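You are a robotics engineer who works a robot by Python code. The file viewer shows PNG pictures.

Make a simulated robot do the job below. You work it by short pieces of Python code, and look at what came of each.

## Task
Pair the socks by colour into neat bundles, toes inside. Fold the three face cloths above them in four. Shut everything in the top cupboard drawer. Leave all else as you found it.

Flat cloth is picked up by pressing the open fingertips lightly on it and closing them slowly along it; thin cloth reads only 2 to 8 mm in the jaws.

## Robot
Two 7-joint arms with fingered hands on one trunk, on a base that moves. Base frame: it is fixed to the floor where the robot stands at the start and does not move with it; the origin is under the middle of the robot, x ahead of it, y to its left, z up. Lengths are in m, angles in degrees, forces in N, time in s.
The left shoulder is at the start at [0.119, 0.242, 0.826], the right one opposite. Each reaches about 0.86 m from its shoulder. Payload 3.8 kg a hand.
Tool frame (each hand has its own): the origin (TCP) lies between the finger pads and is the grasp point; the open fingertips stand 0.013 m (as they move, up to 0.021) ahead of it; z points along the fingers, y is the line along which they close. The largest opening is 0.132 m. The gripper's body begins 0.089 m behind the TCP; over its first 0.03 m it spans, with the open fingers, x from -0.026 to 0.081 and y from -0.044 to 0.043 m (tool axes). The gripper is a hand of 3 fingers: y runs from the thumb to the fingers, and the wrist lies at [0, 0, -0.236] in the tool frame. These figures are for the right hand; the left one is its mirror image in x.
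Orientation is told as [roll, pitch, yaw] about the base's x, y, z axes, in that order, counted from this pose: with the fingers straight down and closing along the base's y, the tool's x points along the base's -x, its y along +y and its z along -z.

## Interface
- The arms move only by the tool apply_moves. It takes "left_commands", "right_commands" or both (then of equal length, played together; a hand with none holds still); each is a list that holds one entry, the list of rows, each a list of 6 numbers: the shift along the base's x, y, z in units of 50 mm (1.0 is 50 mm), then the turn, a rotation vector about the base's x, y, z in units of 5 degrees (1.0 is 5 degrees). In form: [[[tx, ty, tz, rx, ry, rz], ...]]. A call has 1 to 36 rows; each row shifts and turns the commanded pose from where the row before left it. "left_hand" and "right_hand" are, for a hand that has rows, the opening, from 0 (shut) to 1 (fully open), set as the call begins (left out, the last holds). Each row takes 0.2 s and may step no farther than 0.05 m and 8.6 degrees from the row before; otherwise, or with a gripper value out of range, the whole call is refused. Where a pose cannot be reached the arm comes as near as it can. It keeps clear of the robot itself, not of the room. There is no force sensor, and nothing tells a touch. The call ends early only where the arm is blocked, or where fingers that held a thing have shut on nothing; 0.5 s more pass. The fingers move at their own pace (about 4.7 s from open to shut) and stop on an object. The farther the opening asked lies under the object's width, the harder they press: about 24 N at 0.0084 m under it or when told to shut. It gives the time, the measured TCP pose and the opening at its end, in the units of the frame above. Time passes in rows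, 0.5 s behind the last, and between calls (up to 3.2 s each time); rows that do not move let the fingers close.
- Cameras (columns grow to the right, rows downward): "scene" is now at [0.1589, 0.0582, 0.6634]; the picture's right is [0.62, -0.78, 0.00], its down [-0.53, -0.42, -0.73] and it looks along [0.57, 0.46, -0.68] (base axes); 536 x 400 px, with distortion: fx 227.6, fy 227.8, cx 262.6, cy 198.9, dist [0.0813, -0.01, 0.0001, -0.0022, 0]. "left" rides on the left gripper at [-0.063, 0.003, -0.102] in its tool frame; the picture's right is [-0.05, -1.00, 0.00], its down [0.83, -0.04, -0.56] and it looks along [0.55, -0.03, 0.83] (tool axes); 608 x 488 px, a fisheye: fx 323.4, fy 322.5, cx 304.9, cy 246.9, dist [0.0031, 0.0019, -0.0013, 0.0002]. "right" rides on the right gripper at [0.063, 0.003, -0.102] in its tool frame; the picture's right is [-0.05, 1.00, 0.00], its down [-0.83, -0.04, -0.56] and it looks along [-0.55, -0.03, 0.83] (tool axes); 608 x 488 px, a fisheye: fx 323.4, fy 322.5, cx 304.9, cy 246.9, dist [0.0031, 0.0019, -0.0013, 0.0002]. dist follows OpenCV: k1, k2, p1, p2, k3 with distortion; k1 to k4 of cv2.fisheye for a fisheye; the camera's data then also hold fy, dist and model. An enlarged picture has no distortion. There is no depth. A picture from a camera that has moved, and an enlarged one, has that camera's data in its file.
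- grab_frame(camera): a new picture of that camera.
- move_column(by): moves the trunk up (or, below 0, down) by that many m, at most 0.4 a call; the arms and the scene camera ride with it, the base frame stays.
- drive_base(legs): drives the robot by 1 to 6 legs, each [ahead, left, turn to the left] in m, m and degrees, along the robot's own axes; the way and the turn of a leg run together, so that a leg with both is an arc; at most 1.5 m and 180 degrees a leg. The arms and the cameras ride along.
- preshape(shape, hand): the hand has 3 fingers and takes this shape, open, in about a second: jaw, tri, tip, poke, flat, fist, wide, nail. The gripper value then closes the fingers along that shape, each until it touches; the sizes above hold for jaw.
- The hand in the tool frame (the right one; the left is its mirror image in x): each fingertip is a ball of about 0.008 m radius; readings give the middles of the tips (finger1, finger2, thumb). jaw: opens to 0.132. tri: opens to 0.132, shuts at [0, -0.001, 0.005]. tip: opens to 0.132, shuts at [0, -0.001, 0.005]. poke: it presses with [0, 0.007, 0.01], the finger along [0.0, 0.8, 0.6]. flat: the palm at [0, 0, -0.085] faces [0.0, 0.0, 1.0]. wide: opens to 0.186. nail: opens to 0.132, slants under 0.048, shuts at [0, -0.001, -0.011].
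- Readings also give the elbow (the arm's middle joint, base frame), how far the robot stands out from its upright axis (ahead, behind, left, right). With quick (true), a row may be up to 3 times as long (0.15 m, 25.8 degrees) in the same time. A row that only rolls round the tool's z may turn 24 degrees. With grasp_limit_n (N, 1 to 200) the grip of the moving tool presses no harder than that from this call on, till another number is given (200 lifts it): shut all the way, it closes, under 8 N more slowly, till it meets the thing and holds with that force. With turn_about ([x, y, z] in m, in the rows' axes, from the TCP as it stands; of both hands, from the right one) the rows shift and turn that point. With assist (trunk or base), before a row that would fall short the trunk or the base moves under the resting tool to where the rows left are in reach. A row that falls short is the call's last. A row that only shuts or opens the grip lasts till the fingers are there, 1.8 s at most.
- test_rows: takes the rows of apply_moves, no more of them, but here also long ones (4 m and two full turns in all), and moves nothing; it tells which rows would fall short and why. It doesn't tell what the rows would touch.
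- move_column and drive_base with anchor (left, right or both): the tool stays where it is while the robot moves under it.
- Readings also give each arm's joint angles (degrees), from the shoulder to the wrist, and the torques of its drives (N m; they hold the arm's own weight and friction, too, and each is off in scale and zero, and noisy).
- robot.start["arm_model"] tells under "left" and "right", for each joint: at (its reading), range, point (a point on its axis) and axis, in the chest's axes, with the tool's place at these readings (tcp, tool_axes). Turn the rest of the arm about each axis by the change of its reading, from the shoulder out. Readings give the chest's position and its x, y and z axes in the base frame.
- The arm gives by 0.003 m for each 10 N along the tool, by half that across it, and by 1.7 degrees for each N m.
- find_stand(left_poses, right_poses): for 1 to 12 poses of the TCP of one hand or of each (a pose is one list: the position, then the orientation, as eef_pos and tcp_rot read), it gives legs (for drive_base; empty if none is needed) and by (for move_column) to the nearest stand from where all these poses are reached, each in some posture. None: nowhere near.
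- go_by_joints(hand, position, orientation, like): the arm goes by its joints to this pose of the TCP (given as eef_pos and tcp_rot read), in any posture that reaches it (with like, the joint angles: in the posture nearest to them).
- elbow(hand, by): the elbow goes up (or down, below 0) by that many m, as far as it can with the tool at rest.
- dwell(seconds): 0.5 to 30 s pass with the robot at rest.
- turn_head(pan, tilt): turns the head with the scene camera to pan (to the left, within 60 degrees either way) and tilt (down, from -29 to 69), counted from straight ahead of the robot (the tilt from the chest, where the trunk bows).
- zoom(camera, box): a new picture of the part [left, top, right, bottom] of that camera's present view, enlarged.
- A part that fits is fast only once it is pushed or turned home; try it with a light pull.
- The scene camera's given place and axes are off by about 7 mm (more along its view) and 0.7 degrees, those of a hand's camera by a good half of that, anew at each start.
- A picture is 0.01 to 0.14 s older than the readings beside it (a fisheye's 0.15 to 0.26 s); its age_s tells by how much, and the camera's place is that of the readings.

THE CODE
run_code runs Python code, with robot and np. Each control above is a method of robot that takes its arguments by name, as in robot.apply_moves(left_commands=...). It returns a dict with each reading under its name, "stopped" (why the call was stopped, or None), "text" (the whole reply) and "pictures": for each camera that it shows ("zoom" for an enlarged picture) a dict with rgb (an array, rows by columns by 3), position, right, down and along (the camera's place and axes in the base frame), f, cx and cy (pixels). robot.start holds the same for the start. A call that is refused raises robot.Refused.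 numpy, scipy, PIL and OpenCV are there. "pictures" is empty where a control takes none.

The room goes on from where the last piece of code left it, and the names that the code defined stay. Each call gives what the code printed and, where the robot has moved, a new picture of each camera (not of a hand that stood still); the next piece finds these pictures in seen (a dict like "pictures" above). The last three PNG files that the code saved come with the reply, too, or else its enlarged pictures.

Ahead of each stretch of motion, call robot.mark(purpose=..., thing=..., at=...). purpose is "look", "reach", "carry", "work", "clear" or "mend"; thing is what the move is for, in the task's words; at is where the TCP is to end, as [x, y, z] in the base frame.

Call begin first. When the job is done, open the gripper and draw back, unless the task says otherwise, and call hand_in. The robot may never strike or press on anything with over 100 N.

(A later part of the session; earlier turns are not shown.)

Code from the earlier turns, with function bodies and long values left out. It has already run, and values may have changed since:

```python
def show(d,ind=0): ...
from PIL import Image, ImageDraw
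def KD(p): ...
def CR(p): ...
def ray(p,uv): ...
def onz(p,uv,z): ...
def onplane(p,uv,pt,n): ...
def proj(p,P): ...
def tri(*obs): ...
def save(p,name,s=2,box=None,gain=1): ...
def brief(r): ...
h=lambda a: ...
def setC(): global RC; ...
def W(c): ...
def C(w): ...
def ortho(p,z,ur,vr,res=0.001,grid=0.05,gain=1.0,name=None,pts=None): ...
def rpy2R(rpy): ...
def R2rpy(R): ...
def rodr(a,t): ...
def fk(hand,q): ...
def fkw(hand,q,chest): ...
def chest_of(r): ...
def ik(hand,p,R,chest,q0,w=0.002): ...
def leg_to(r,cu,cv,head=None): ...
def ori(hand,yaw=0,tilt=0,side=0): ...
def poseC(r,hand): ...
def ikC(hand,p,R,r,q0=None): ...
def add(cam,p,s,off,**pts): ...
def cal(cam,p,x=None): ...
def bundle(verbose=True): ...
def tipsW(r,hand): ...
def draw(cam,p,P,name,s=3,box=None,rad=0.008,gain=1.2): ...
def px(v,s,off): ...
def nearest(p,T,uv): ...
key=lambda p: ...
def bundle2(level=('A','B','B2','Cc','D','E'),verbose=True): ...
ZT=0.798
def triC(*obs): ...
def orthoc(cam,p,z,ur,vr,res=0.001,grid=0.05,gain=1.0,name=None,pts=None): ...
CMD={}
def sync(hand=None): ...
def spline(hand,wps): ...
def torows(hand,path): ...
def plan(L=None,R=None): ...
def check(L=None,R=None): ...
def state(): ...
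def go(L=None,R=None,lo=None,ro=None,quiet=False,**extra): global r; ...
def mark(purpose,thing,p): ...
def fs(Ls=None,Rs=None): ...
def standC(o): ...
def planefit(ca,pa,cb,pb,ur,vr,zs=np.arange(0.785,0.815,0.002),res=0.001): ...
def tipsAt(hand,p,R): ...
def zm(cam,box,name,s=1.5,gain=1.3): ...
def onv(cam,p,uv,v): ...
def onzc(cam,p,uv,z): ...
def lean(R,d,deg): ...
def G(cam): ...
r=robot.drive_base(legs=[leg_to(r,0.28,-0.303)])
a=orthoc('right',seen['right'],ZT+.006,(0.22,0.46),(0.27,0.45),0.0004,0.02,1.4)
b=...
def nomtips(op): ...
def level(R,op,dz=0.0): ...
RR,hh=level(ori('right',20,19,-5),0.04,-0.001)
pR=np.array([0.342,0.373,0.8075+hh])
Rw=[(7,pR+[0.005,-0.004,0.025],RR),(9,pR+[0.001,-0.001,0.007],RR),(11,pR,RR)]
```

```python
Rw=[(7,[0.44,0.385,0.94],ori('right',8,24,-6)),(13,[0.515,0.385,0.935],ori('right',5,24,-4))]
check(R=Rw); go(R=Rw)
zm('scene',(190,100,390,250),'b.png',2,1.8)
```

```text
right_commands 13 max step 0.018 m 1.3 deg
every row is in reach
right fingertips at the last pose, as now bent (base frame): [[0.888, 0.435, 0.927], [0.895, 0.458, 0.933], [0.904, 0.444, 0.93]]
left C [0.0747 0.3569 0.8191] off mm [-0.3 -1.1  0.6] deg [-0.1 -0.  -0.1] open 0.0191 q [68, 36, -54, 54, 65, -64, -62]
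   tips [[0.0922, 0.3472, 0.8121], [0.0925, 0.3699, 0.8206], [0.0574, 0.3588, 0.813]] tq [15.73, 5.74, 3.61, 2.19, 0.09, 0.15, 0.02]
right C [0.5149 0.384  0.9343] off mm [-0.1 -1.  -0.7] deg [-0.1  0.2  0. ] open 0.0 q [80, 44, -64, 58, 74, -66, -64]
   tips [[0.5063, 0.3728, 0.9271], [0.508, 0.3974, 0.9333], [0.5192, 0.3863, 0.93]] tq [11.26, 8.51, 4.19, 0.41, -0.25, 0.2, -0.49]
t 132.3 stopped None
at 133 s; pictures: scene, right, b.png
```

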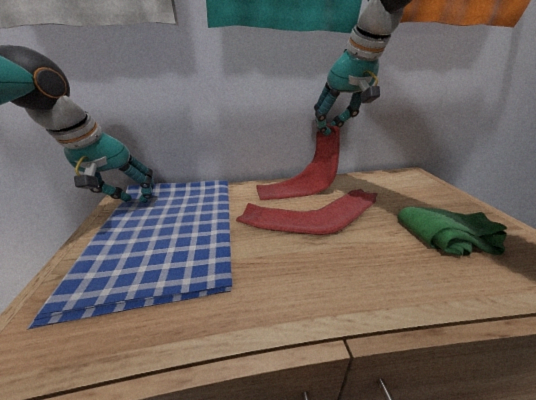

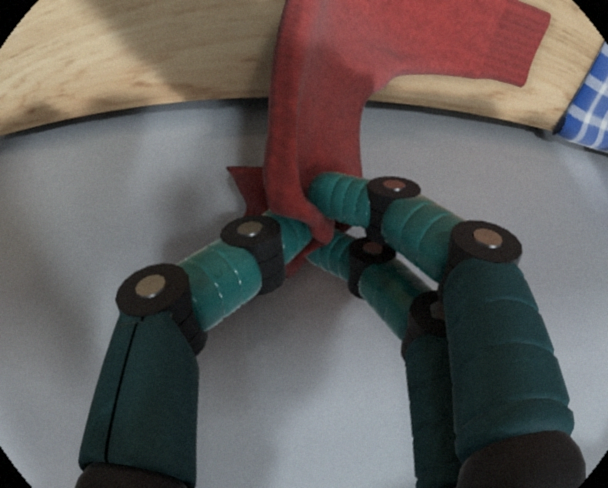

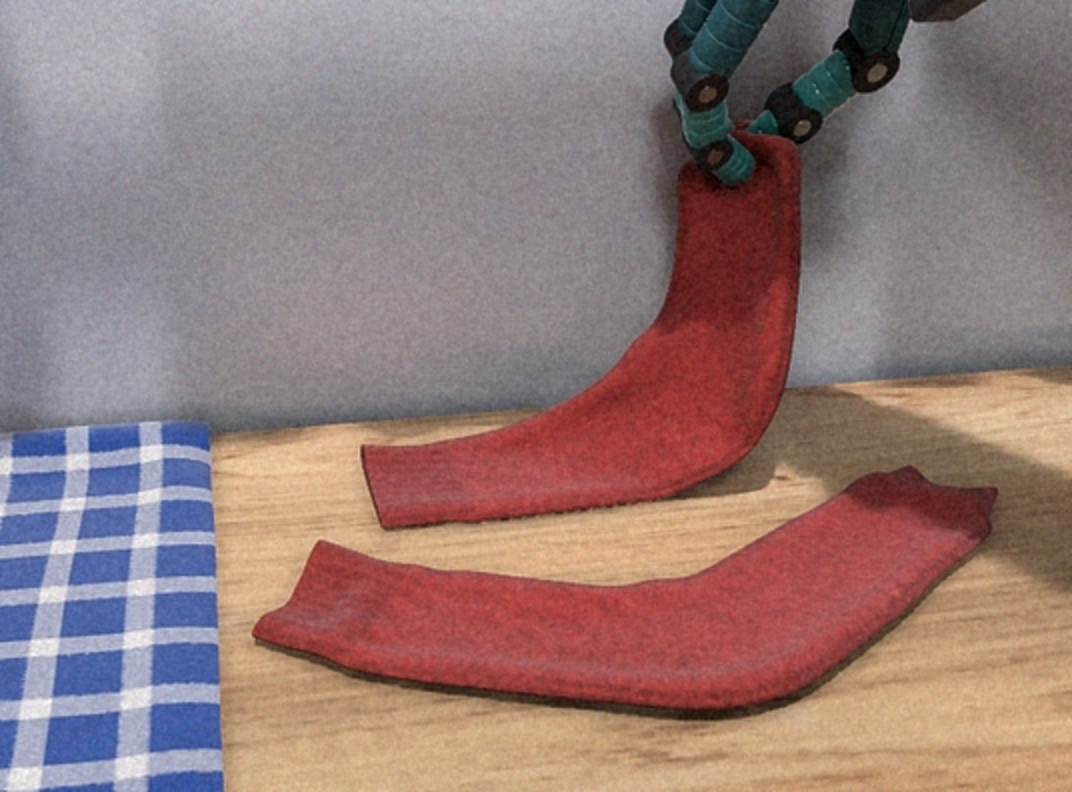

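```python
a=orthoc('right',seen['right'],ZT+.006,(0.25,0.52),(0.29,0.43),0.0004,0.02,1.4)
b=orthoc('scene',robot.zoom(camera='scene',box=[200,160,400,260])['pictures']['zoom'],ZT+.006,(0.25,0.65),(0.15,0.43),0.0004,0.02,1.6)
Image.fromarray(np.vstack([np.pad(a,((0,0),(0,b.shape[1]-a.shape[1]),(0,0))),b])).save('a.png')
mark('reach','cuff of the rear red sock',[0.37,0.35,0.815])
RL,hh=level(ori('left',0,24,3),0.03,-0.001)
go([(3,[0.078,0.352,0.85],None),(10,[0.245,0.335,0.865],RL)],lo=0.03,quiet=True)
r=robot.drive_base(legs=[leg_to(r,0.40,-0.303)],anchor='right'); print(C(r['robot x, y, heading'][:2]+[0]),r['stopped'])
sync(); state()
orthoc('left',G('left'),ZT+.006,(0.25,0.52),(0.24,0.43),0.0004,0.02,1.8,'b.png')
```

```text
[ 0.3985 -0.3013  0.    ] None
left C [0.3595 0.3349 0.8651] off mm [0. 0. 0.] deg [0. 0. 0.] open 0.0304 q [74, 25, -59, 63, 55, -68, -40]
   tips [[0.3831, 0.3256, 0.8593], [0.3835, 0.3463, 0.8688], [0.3355, 0.3378, 0.8581]] tq [17.76, 5.23, 4.99, 2.97, -0.16, 0.29, 0.02]
right C [0.5144 0.3846 0.933 ] off mm [0. 0. 0.] deg [0. 0. 0.] open 0.0 q [86, 32, -67, 53, 71, -67, -54]
   tips [[0.5057, 0.3734, 0.9258], [0.5074, 0.398, 0.932], [0.5186, 0.3869, 0.9287]] tq [11.41, 6.98, 4.03, 0.88, -0.31, 0.14, -0.48]
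t 140.1 stopped None
at 140 s; pictures: scene, left, a.png, b.png
```

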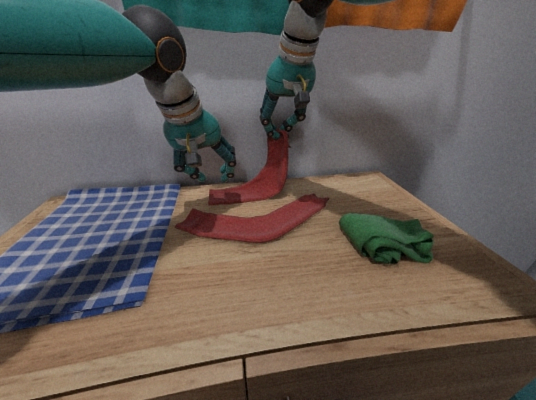

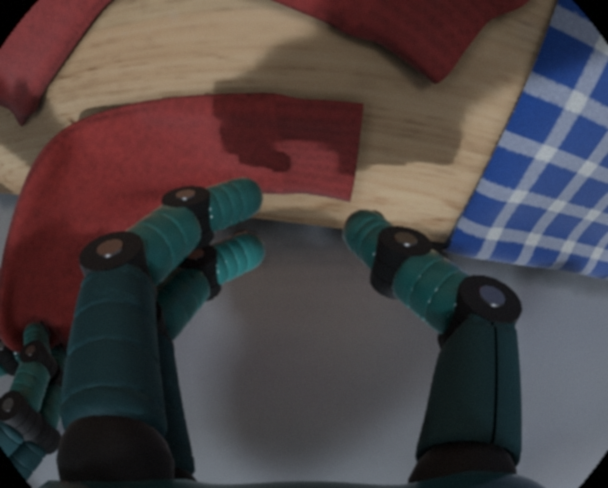

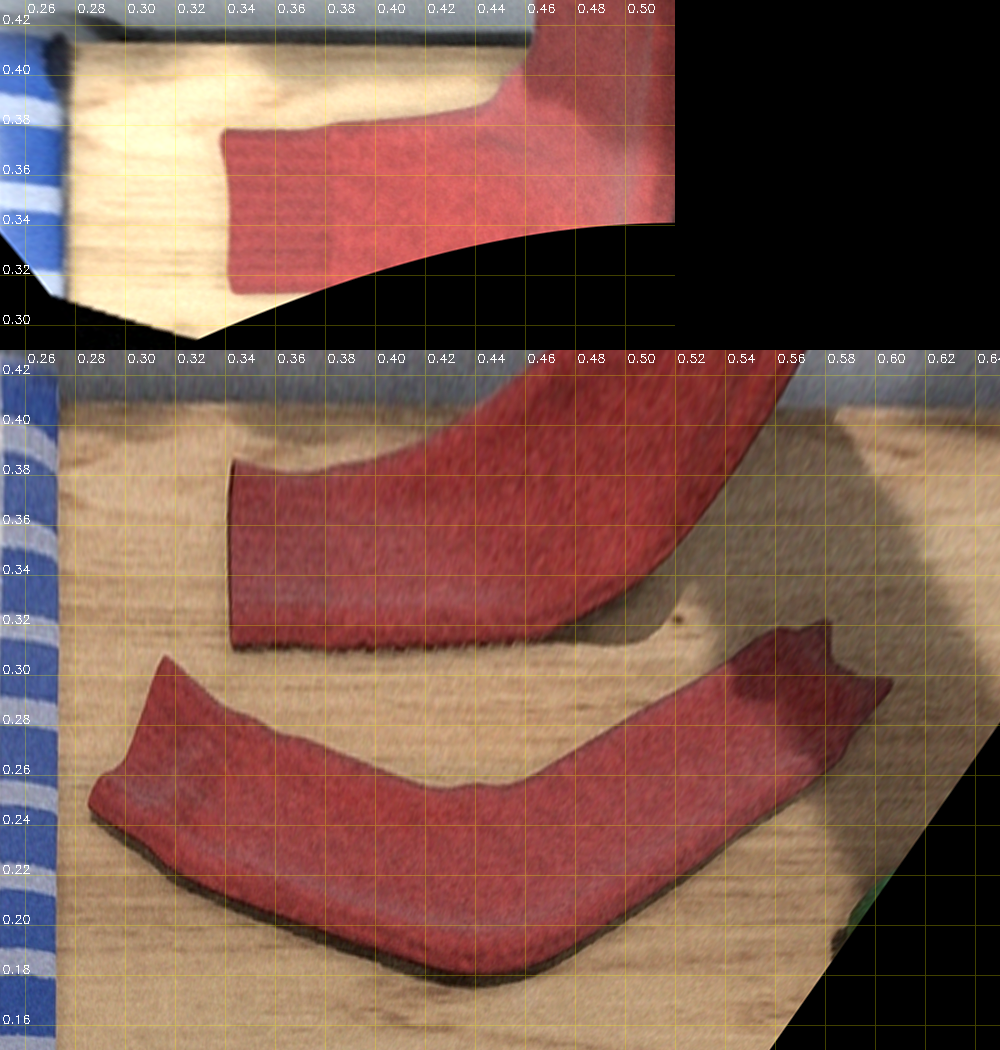

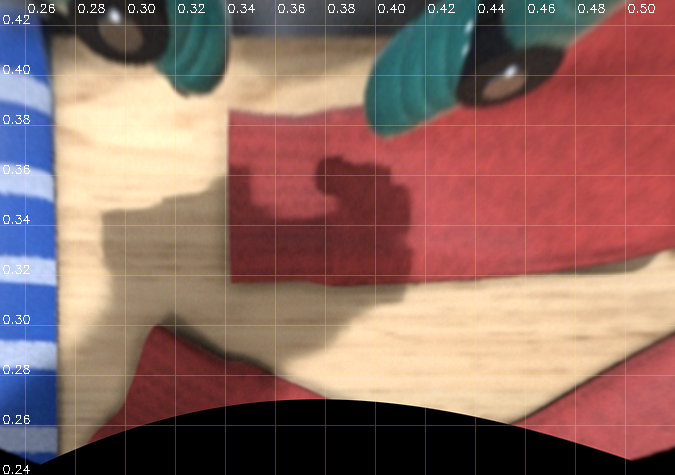

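```python
pL=np.array([0.375,0.353,0.8082+hh])
go([(4,pL+[-0.001,-0.003,0.012],RL),(7,pL,RL)])
go([(6,pL+[0.014,0,0.0005],None),(7,None,None)],lo=0,quiet=True); print(r['left_fingertips'])
mark('carry','rear red sock onto its mate',[0.345,0.256,0.826])
RL2=ori('left',-20,8,0); RR2=ori('right',-2,12,-5)
L=[(4,[0.385,0.345,0.865],None),(10,[0.358,0.265,0.90],ori('left',-12,14,2)),(14,[0.346,0.218,0.888],RL2)]
R=[(4,[0.535,0.37,0.925],None),(10,[0.535,0.282,0.902],ori('right',0,16,-5)),(14,[0.534,0.230,0.888],RR2)]
check(L,R); go(L,R)
zm('scene',(140,120,380,290),'b.png',2,1.8)
```

```text
left C [0.3737 0.3531 0.8179] off mm [-1.3  0.1  2.6] deg [0.  0.1 0.1] open 0.0304 q [74, 16, -59, 46, 55, -60, -46]
   tips [[0.3974, 0.3439, 0.8122], [0.3977, 0.3646, 0.8216], [0.3498, 0.3559, 0.8109]] tq [15.26, 2.32, 3.07, 2.52, 0.36, 0.19, 0.02]
right C [0.5135 0.3843 0.9329] off mm [-0.8 -0.3 -0.1] deg [ 0.  -0.1 -0. ] open 0.0 q [85, 32, -67, 53, 71, -67, -55]
   tips [[0.5049, 0.3731, 0.9257], [0.5066, 0.3976, 0.9319], [0.5178, 0.3866, 0.9286]] tq [11.38, 6.87, 4.19, 0.64, -0.23, 0.15, -0.46]
t 142.2 stopped None
[[-0.0122, 0.005, 0.007], [0.0123, 0.0052, 0.0067], [-0.0008, -0.0098, 0.0059]]
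left_commands 14 max step 0.018 m 3.6 deg
right_commands 14 max step 0.018 m 2.1 deg
every row is in reach
left fingertips at the last pose, as now bent (base frame): [[0.691, 0.311, 0.881], [0.704, 0.331, 0.882], [0.687, 0.328, 0.882]]
right fingertips at the last pose, as now bent (base frame): [[0.867, 0.281, 0.884], [0.877, 0.304, 0.885], [0.884, 0.289, 0.885]]
left C [0.3445 0.2182 0.8877] off mm [-1.5  0.2 -0.3] deg [-0.2  0.1  0.1] open 0.0 q [76, 30, -61, 81, 66, -91, -48]
   tips [[0.3451, 0.2061, 0.8813], [0.3502, 0.2294, 0.884], [0.3384, 0.2199, 0.8831]] tq [17.13, 4.19, 5.82, 2.13, 0.02, -0.07, -0.02]
right C [0.5333 0.2305 0.8881] off mm [-0.7  0.5  0.1] deg [-0.  -0.1  0. ] open 0.0 q [75, 48, -67, 91, 73, -76, -29]
   tips [[0.5231, 0.219, 0.8839], [0.5276, 0.2439, 0.8845], [0.5375, 0.2313, 0.8833]] tq [10.48, 6.69, 4.72, 0.2, -0.15, 0.07, -0.56]
t 147.6 stopped None
at 148 s; pictures: scene, right, left, b.png
```

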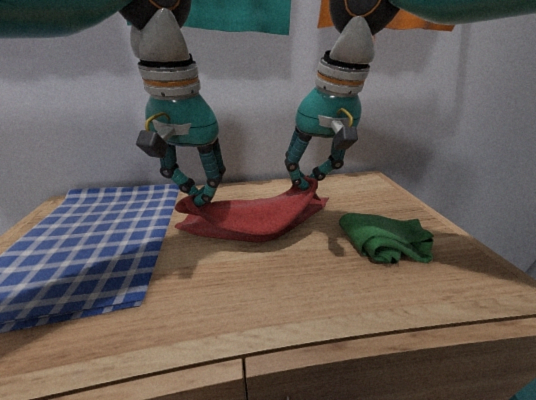

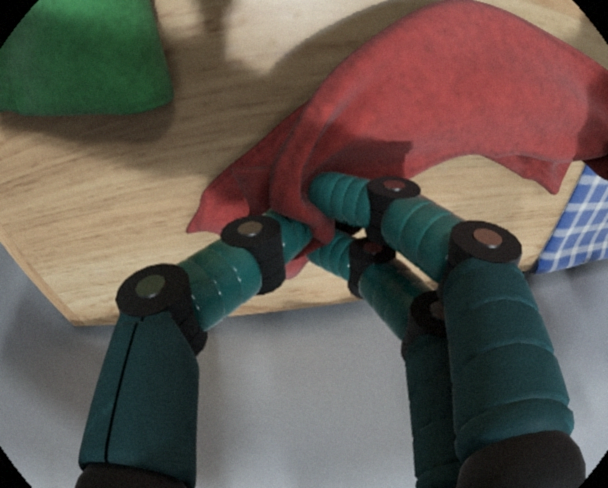

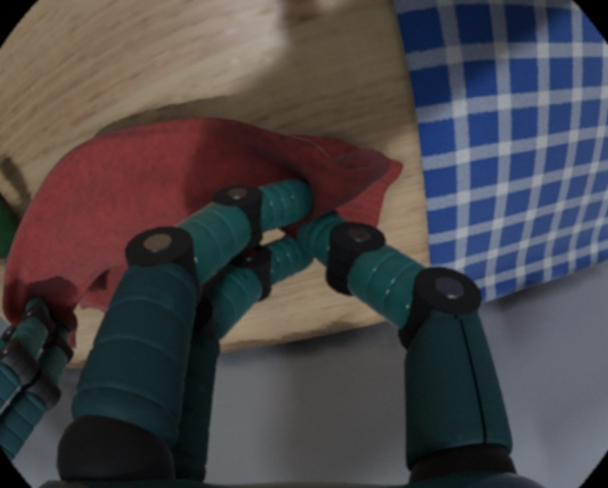

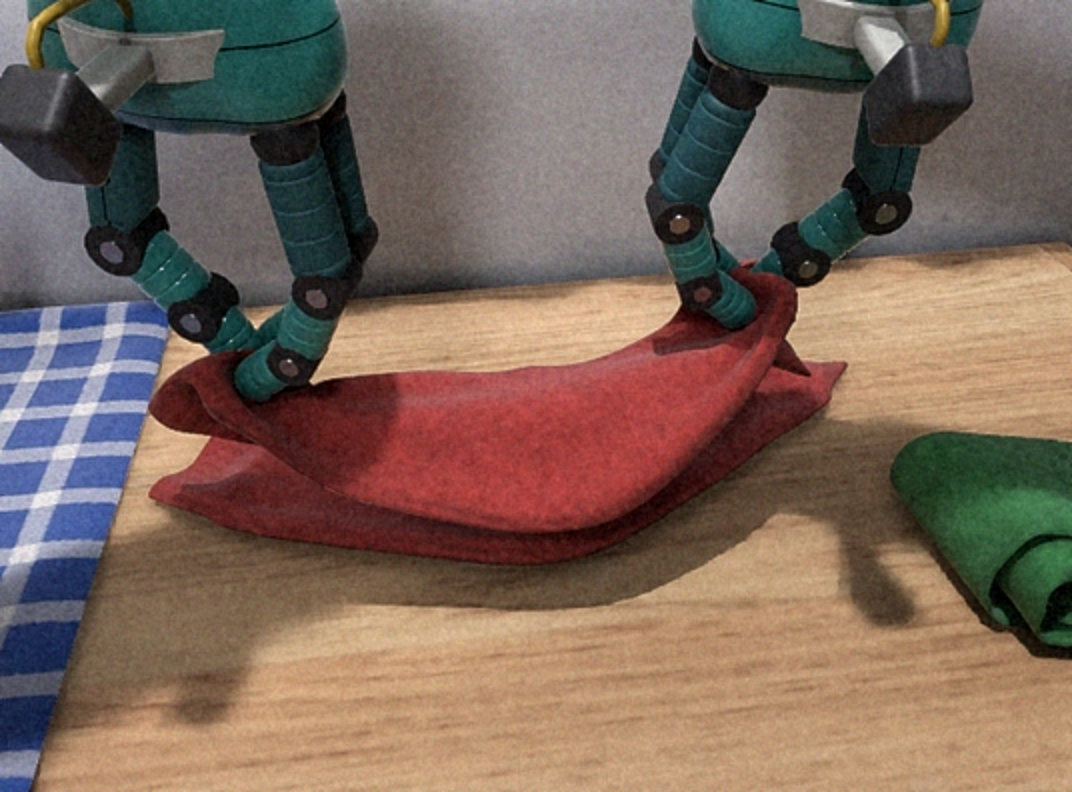

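```python
RL2=ori('left',-20,4,0); RR2=ori('right',-2,6,-3)
go([(4,[0.346,0.250,0.868],RL2),(10,[0.345,0.255,0.827],RL2)],[(4,[0.538,0.268,0.868],RR2),(10,[0.532,0.267,0.828],RR2)])
zm('scene',(140,140,380,290),'b.png',2,1.8); zm('right',(150,50,450,320),'c.png',1.2,1.5)
```

```text
left C [0.3434 0.2552 0.8272] off mm [-1.6  0.2  0.2] deg [0.  0.2 0.1] open 0.0 q [76, 22, -62, 59, 67, -84, -60]
   tips [[0.344, 0.2426, 0.8216], [0.3491, 0.2661, 0.8227], [0.3373, 0.2565, 0.8225]] tq [17.05, 4.32, 4.7, 2.6, 0.01, 0.02, 0.02]
right C [0.5314 0.2675 0.8281] off mm [-0.6  0.5  0.1] deg [ 0.2 -0.2  0. ] open 0.0 q [75, 36, -69, 68, 75, -76, -42]
   tips [[0.5214, 0.2556, 0.8247], [0.5259, 0.2805, 0.8229], [0.5358, 0.2678, 0.8234]] tq [10.98, 6.78, 4.76, 1.2, -0.1, 0.04, -0.49]
t 151.0 stopped None
at 152 s; pictures: scene, right, left, b.png, c.png
```

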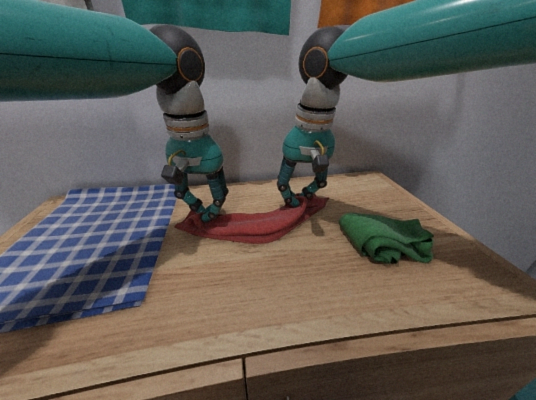

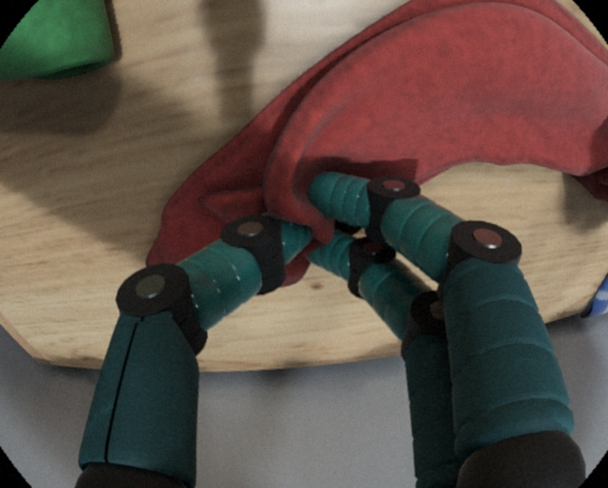

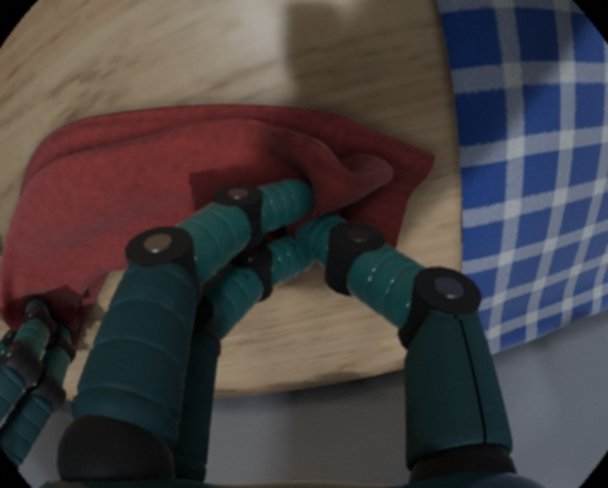

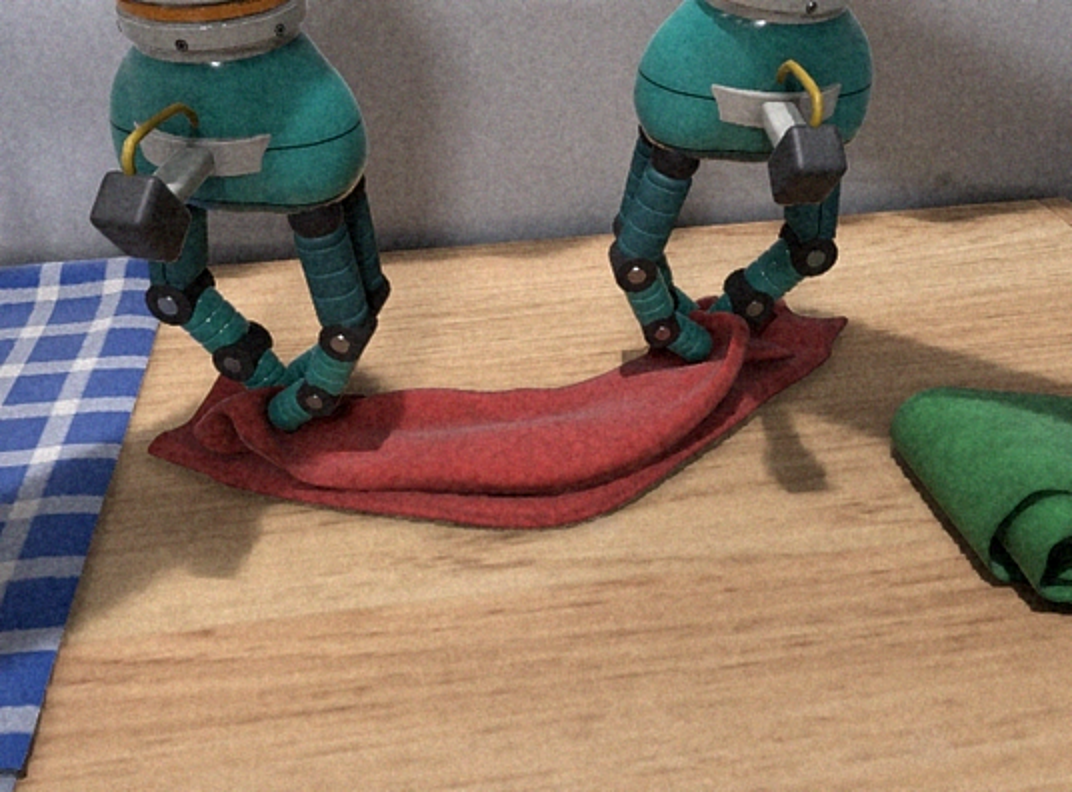

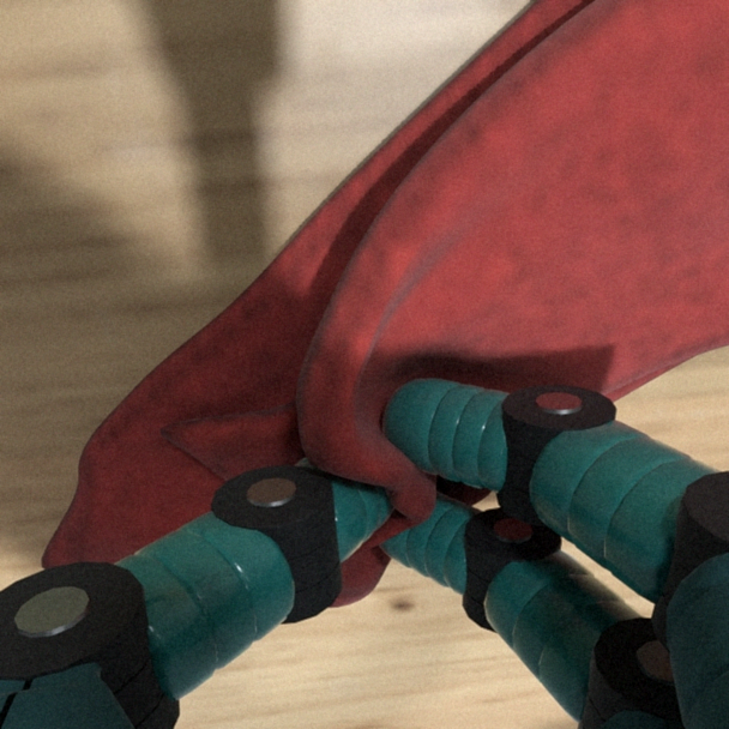

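```python
mark('clear','rear red sock',[0.28,0.275,0.86])
dL=np.array([0.94,-0.342,0]); dF=np.array([0.839,0.545,0])
go([(2,[0.344,0.249,0.825],None)],[(2,[0.533,0.261,0.826],None)],quiet=True)
Ls=lean(lean(ori('left',-20,0,0),-dL,12),[0,1,0],5)
RR3=lean(ori('right',33,0,0),-dF,3)
L=[(3,[0.338,0.252,0.8255],lean(ori('left',-20,3,0),-dL,4)),(9,[0.296,0.268,0.8275],Ls),(13,[0.285,0.272,0.865],Ls)]
R=[(5,[0.545,0.272,0.826],ori('right',10,4,-3)),(11,[0.557,0.285,0.828],RR3)]
check(L,R); go(L,R,lo=0.022,ro=0.046)
zm('scene',(140,140,380,290),'b.png',2,1.8); zm('right',(150,50,450,320),'c.png',1.2,1.5)
tr=tipsAt('right',CMD['right'][0],RR3)
orthoc('right',G('right'),ZT+.006,(0.42,0.64),(0.2,0.36),0.0003,0.02,1.3,'a.png',pts=tr)
```

```text
left_commands 13 max step 0.013 m 2.0 deg
right_commands 13 max step 0.004 m 5.3 deg
every row is in reach
left fingertips at the last pose, as now bent (base frame): [[0.644, 0.378, 0.858], [0.655, 0.4, 0.861], [0.642, 0.394, 0.862]]
right fingertips at the last pose, as now bent (base frame): [[0.91, 0.322, 0.826], [0.905, 0.346, 0.822], [0.919, 0.338, 0.825]]
left C [0.2839 0.2722 0.8645] off mm [-1.1  0.2 -0.5] deg [ 0.  -0.2  0.1] open 0.0215 q [79, 28, -67, 65, 62, -90, -57]
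   tips [[0.2959, 0.2551, 0.8548], [0.3044, 0.2786, 0.8551], [0.2637, 0.2793, 0.8658]] tq [17.94, 4.92, 4.77, 1.66, -0.21, -0.04, -0.02]
right C [0.5565 0.2845 0.828 ] off mm [-0.5 -0.5  0. ] deg [-0.1 -0.2  0.1] open 0.0476 q [78, 30, -68, 47, 83, -81, -92]
   tips [[0.5371, 0.2573, 0.825], [0.5231, 0.277, 0.8249], [0.5837, 0.3018, 0.8228]] tq [11.8, 7.34, 3.4, 0.4, 0.02, -0.05, -0.44]
t 156.1 stopped None
at 156 s; pictures: scene, right, left, b.png, c.png, a.png
```

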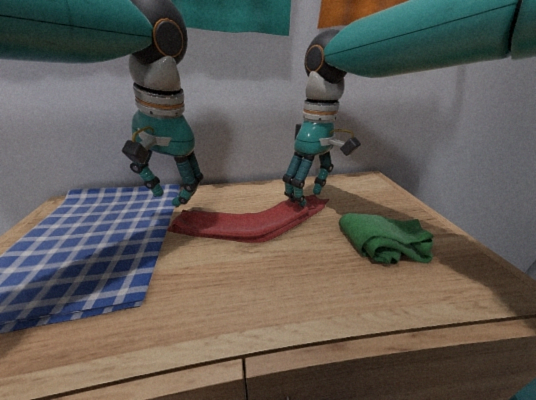

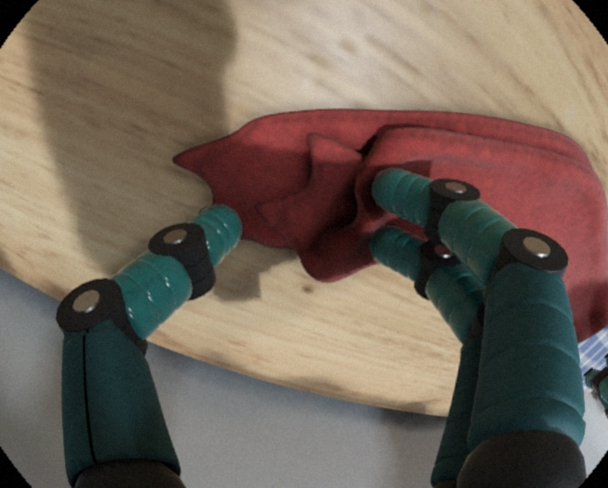

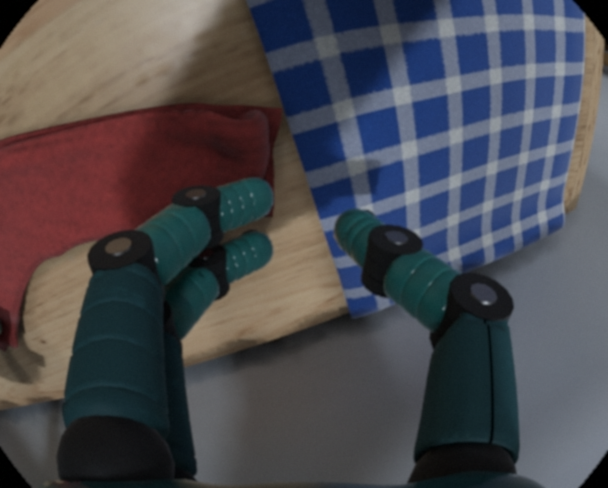

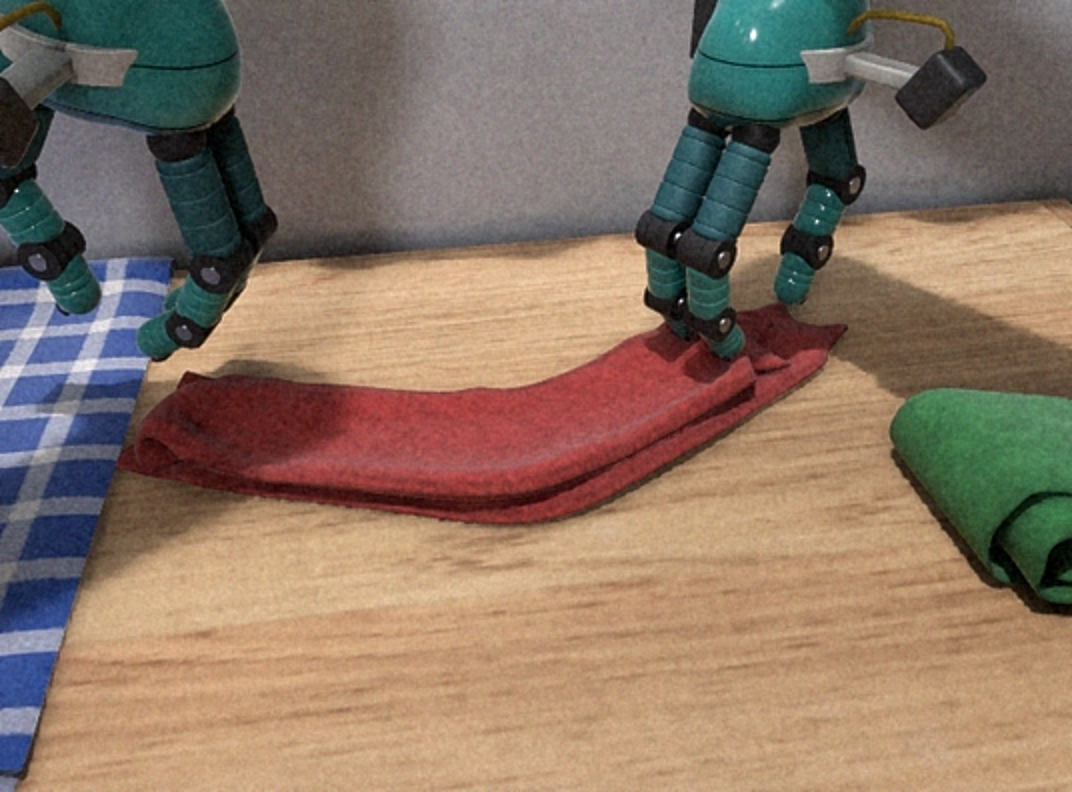

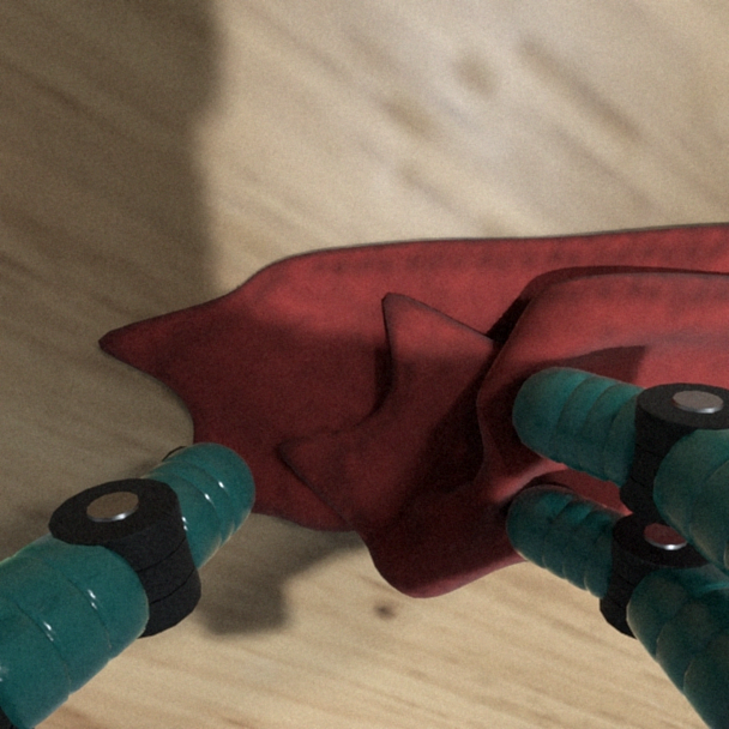

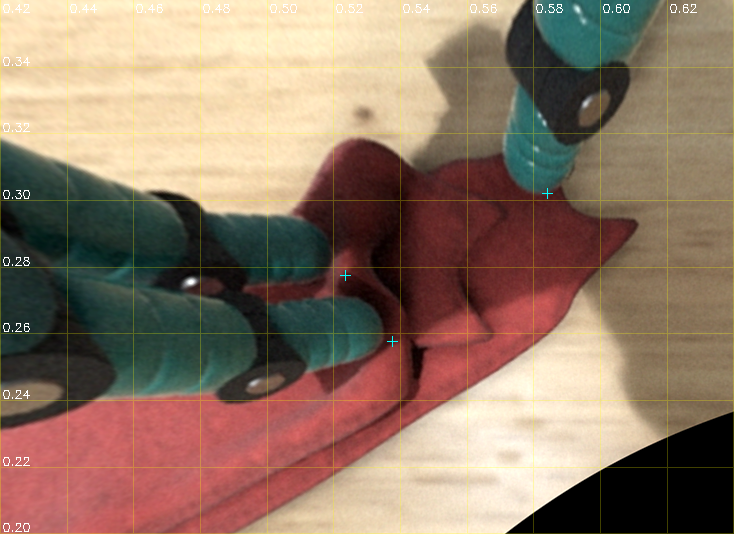

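```python
mark('work','fold the red toes in',[0.44,0.226,0.84])
pR=np.array([0.550,0.279,0.8148])
go([(8,[0.17,0.25,0.885],ori('left',-20,8,8))],[(2,pR+[0,0,0.011],None),(6,pR,None)])
p1=pR-dF*0.021+[0,0,0.0005]
go(R=[(8,p1,None),(9,p1,None)],ro=0,quiet=True); print(r['right_fingertips'])
go(R=[(5,p1-dF*0.018+[0,0,0.04],lean(ori('right',30,0,0),dF,4))])
zm('scene',(140,140,380,290),'b.png',2,1.8); zm('right',(150,50,450,320),'c.png',1.2,1.5)
```

```text
left C [0.1689 0.2493 0.8849] off mm [-1.1 -0.7 -0.1] deg [ 0.  -0.2  0. ] open 0.0215 q [66, 52, -53, 82, 77, -81, -71]
   tips [[0.1827, 0.2317, 0.8798], [0.1915, 0.2548, 0.8826], [0.1496, 0.257, 0.8794]] tq [15.42, 7.41, 5.76, 2.1, 0.02, 0.13, 0.02]
right C [0.5493 0.2789 0.8175] off mm [-0.7 -0.1  2.7] deg [-0.  -0.1  0.1] open 0.0456 q [77, 30, -68, 48, 82, -80, -91]
   tips [[0.5298, 0.2517, 0.8145], [0.5158, 0.2714, 0.8144], [0.5765, 0.2961, 0.8123]] tq [9.46, 6.75, 2.26, 0.32, -0.12, -0.11, -0.57]
t 158.0 stopped None
[[0.0113, 0.0118, 0.0045], [-0.0123, 0.0134, 0.0061], [0.0004, -0.0067, 0.0051]]
left C [0.169  0.2505 0.8851] off mm [-1.   0.5  0.1] deg [ 0.  -0.1  0.1] open 0.0215 q [66, 52, -53, 82, 77, -81, -71]
   tips [[0.1828, 0.2329, 0.88], [0.1916, 0.2561, 0.8828], [0.1496, 0.2583, 0.8797]] tq [15.38, 6.85, 5.78, 2.06, 0.06, 0.14, 0.02]
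right C [0.5175 0.2576 0.8564] off mm [ 0.2 -0.2  1.1] deg [ 0.1 -0.2  0.3] open 0.002 q [81, 33, -72, 65, 78, -84, -72]
   tips [[0.5134, 0.2414, 0.851], [0.5012, 0.2624, 0.8493], [0.5238, 0.2608, 0.8518]] tq [11.22, 6.4, 4.29, 0.13, -0.05, -0.06, -0.57]
t 163.6 stopped None
at 164 s; pictures: scene, right, left, b.png, c.png
```

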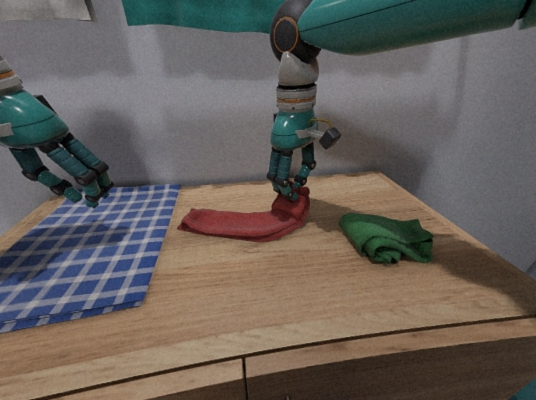

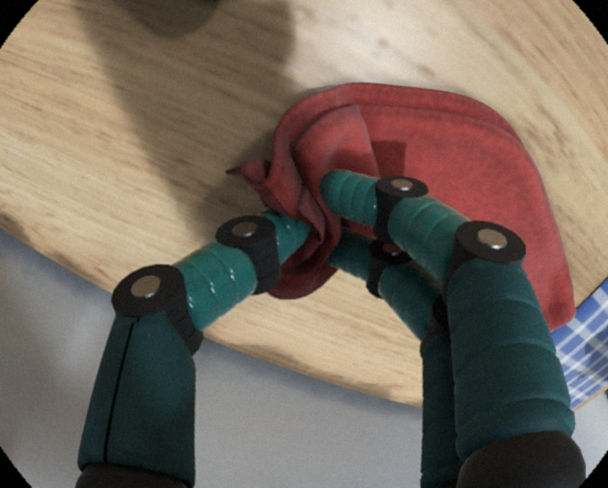

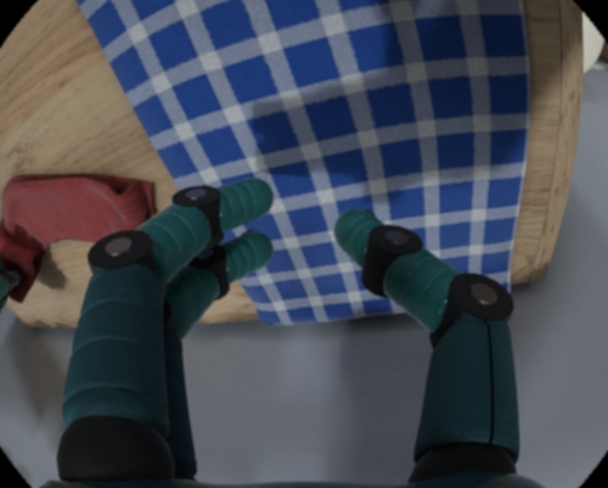

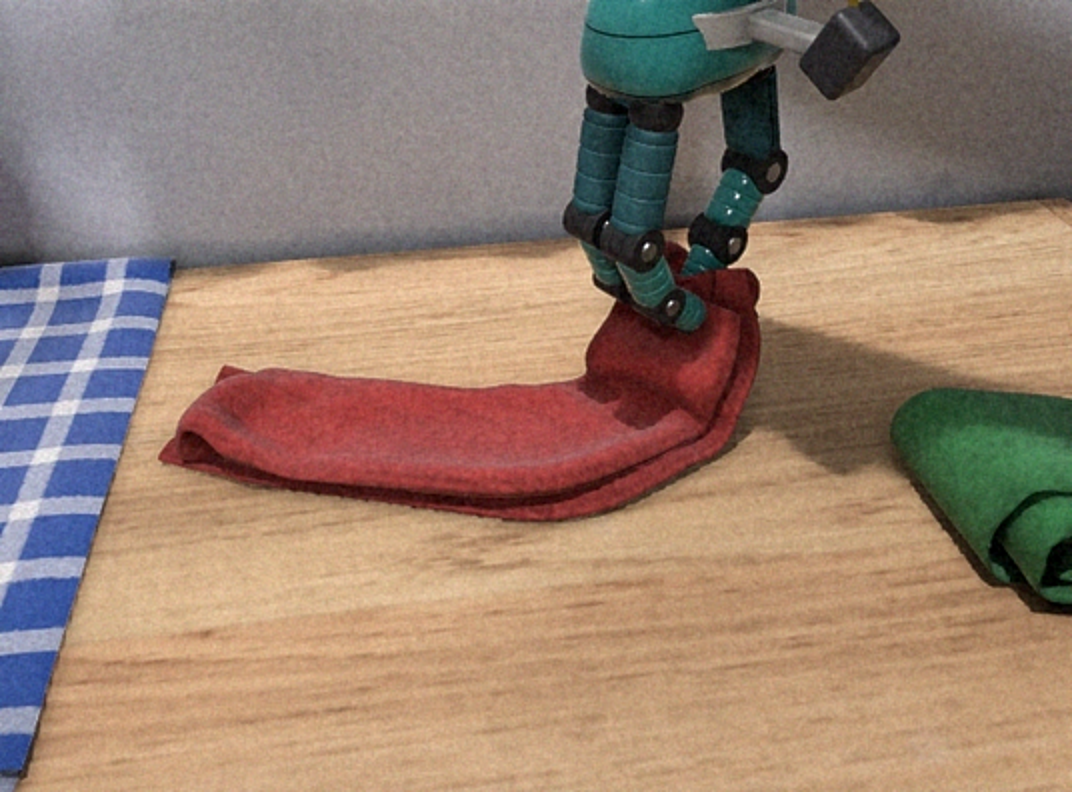

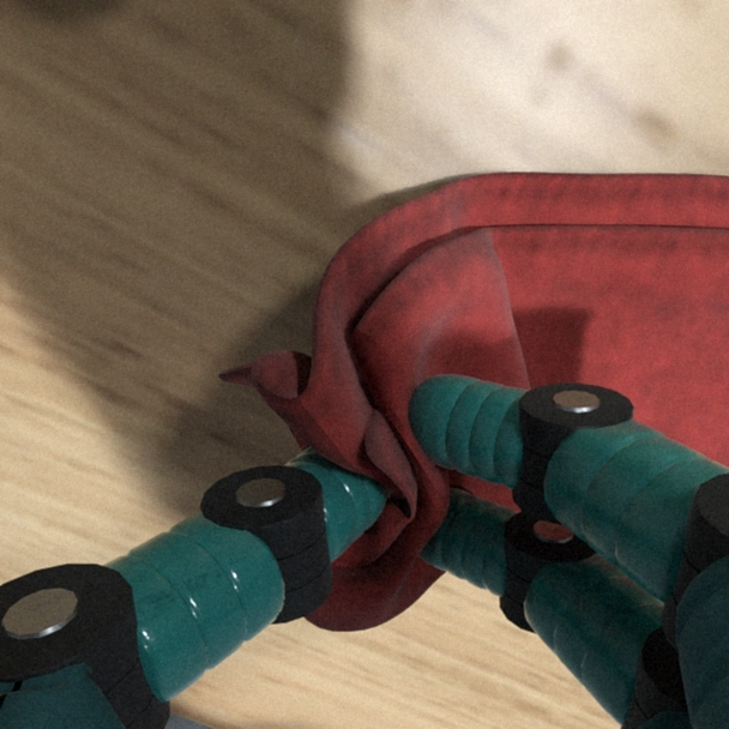

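```python
Rf=ori('right',22,0,0); dG=np.array([0.927,0.375,0])
Rw=[(4,[0.492,0.246,0.870],lean(ori('right',26,0,0),dG,14)),(8,[0.460,0.233,0.862],lean(Rf,dG,26)),(12,[0.440,0.226,0.841],lean(Rf,dG,34))]
check(R=Rw); go(R=Rw)
zm('scene',(140,140,380,290),'b.png',2,1.8); zm('right',(150,50,450,320),'c.png',1.2,1.5)
```

```text
right_commands 12 max step 0.010 m 3.5 deg
every row is in reach
right fingertips at the last pose, as now bent (base frame): [[0.781, 0.294, 0.832], [0.779, 0.318, 0.831], [0.795, 0.309, 0.843]]
left C [0.1691 0.2505 0.885 ] off mm [-0.9  0.5  0. ] deg [ 0.  -0.1  0.1] open 0.0215 q [66, 52, -53, 82, 77, -81, -71]
   tips [[0.1829, 0.2328, 0.8799], [0.1917, 0.256, 0.8827], [0.1498, 0.2582, 0.8796]] tq [15.43, 7.53, 5.86, 2.17, 0.07, 0.19, -0.02]
right C [0.4394 0.2263 0.8419] off mm [-0.6  0.3  0.9] deg [ 0.2 -0.  -0. ] open 0.002 q [88, 8, -88, 55, 64, -96, -45]
   tips [[0.4377, 0.2125, 0.8324], [0.4293, 0.2356, 0.8318], [0.4466, 0.2294, 0.8413]] tq [10.32, 5.98, 3.53, -0.32, -0.57, -0.28, -0.46]
t 166.6 stopped None
at 167 s; pictures: scene, right, b.png, c.png
```

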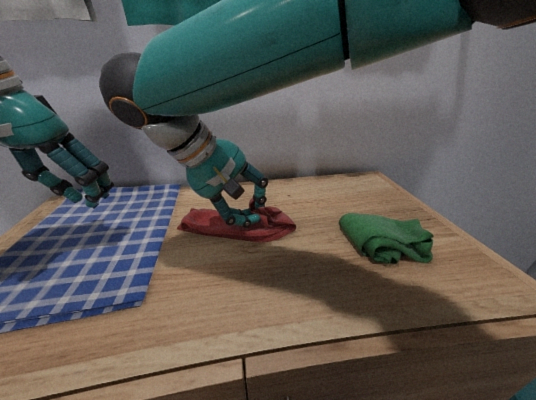

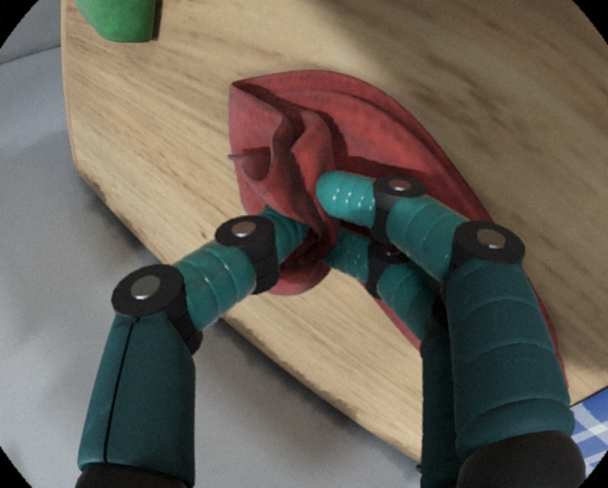

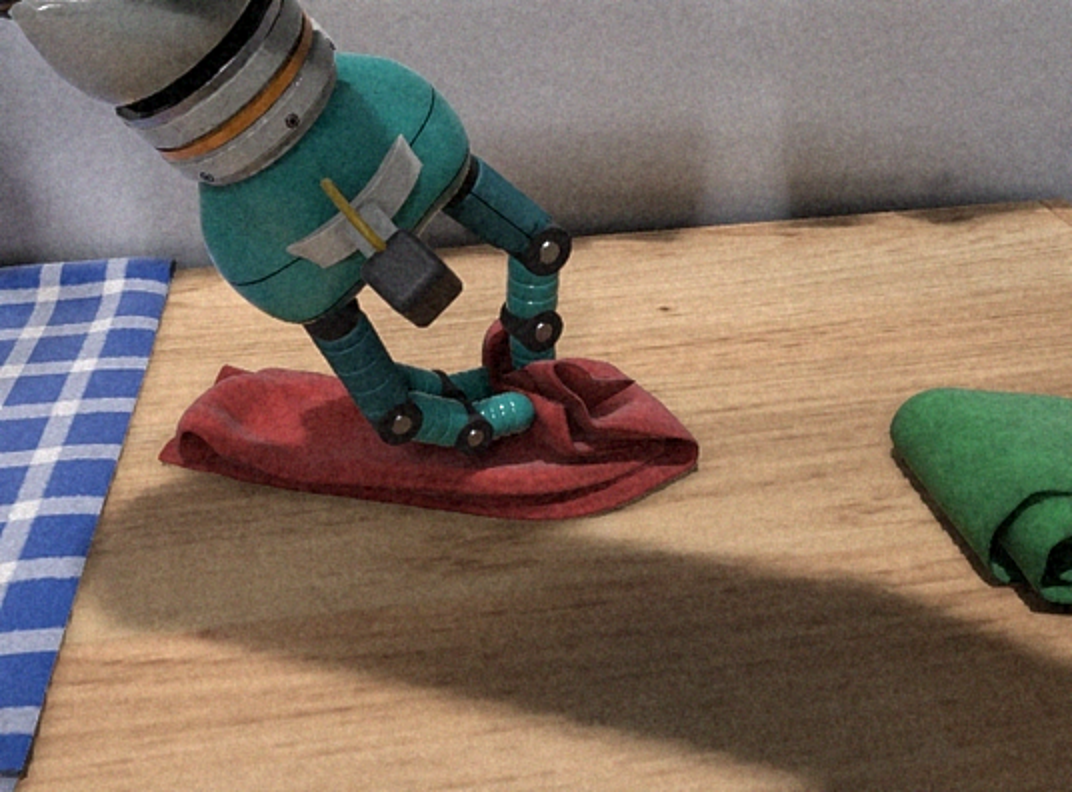

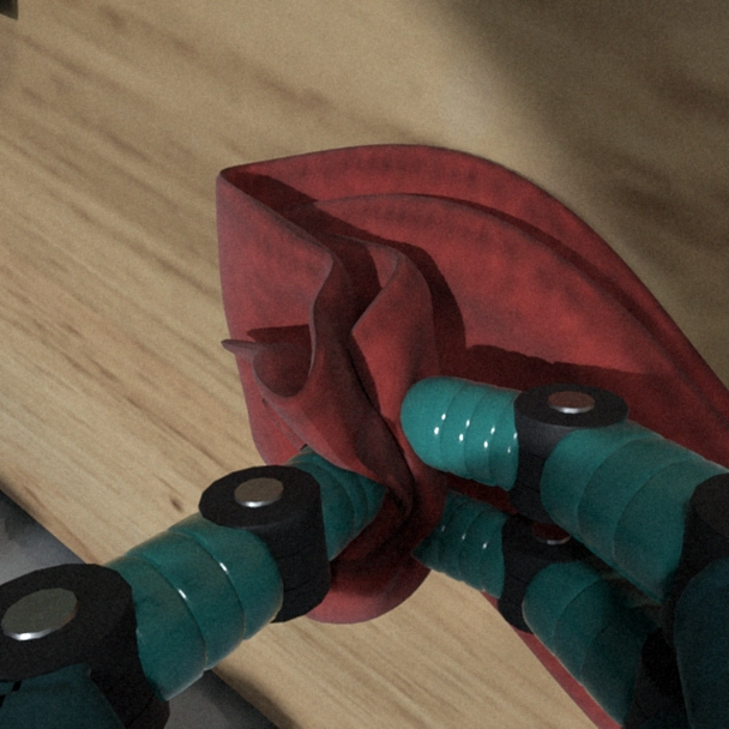

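```python
mark('clear','red toes',[0.60,0.22,0.94])
go(R=[(5,[0.441,0.227,0.847],None)],ro=0.02,quiet=True)
mark('reach','red cuffs',[0.325,0.262,0.815])
RL3=ori('left',-20,4,3)
L=[(6,None,None),(15,[0.318,0.262,0.855],RL3)]; R=[(4,[0.436,0.224,0.885],lean(Rf,dG,25)),(14,[0.60,0.20,0.94],ori('right',10,0,-12))]
check(L,R); go(L,R,lo=0.034)
a=orthoc('left',G('left'),ZT+.006,(0.24,0.56),(0.15,0.33),0.0003,0.02,2.0)
b=orthoc('right',G('right'),ZT+.02,(0.24,0.56),(0.15,0.33),0.0003,0.02,1.2)
Image.fromarray(np.vstack([a,b])).save('a.png')
zm('scene',(160,170,320,270),'b.png',2,1.8)
```

```text
left_commands 15 max step 0.025 m 1.1 deg
right_commands 15 max step 0.025 m 5.2 deg
every row is in reach
left fingertips at the last pose, as now bent (base frame): [[0.686, 0.352, 0.85], [0.7, 0.372, 0.851], [0.66, 0.384, 0.851]]
right fingertips at the last pose, as now bent (base frame): [[0.921, 0.233, 0.939], [0.923, 0.257, 0.94], [0.951, 0.243, 0.935]]
left C [0.3168 0.2619 0.8545] off mm [-1.2 -0.1 -0.5] deg [-0.  -0.1  0. ] open 0.0331 q [76, 28, -61, 64, 71, -84, -62]
   tips [[0.3367, 0.2426, 0.8496], [0.345, 0.2645, 0.8504], [0.2921, 0.2711, 0.8497]] tq [17.6, 5.29, 5.09, 2.83, 0.02, 0.04, 0.06]
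right C [0.5997 0.1997 0.9409] off mm [-0.3 -0.3  0.9] deg [ 0.  -0.  -0.2] open 0.0195 q [72, 58, -57, 89, 92, -85, -55]
   tips [[0.583, 0.1845, 0.9397], [0.5792, 0.2082, 0.9399], [0.6166, 0.203, 0.9328]] tq [9.63, 7.61, 4.71, -0.18, 0.13, -0.04, -0.51]
t 173.2 stopped None
at 173 s; pictures: scene, right, left, a.png, b.png
```

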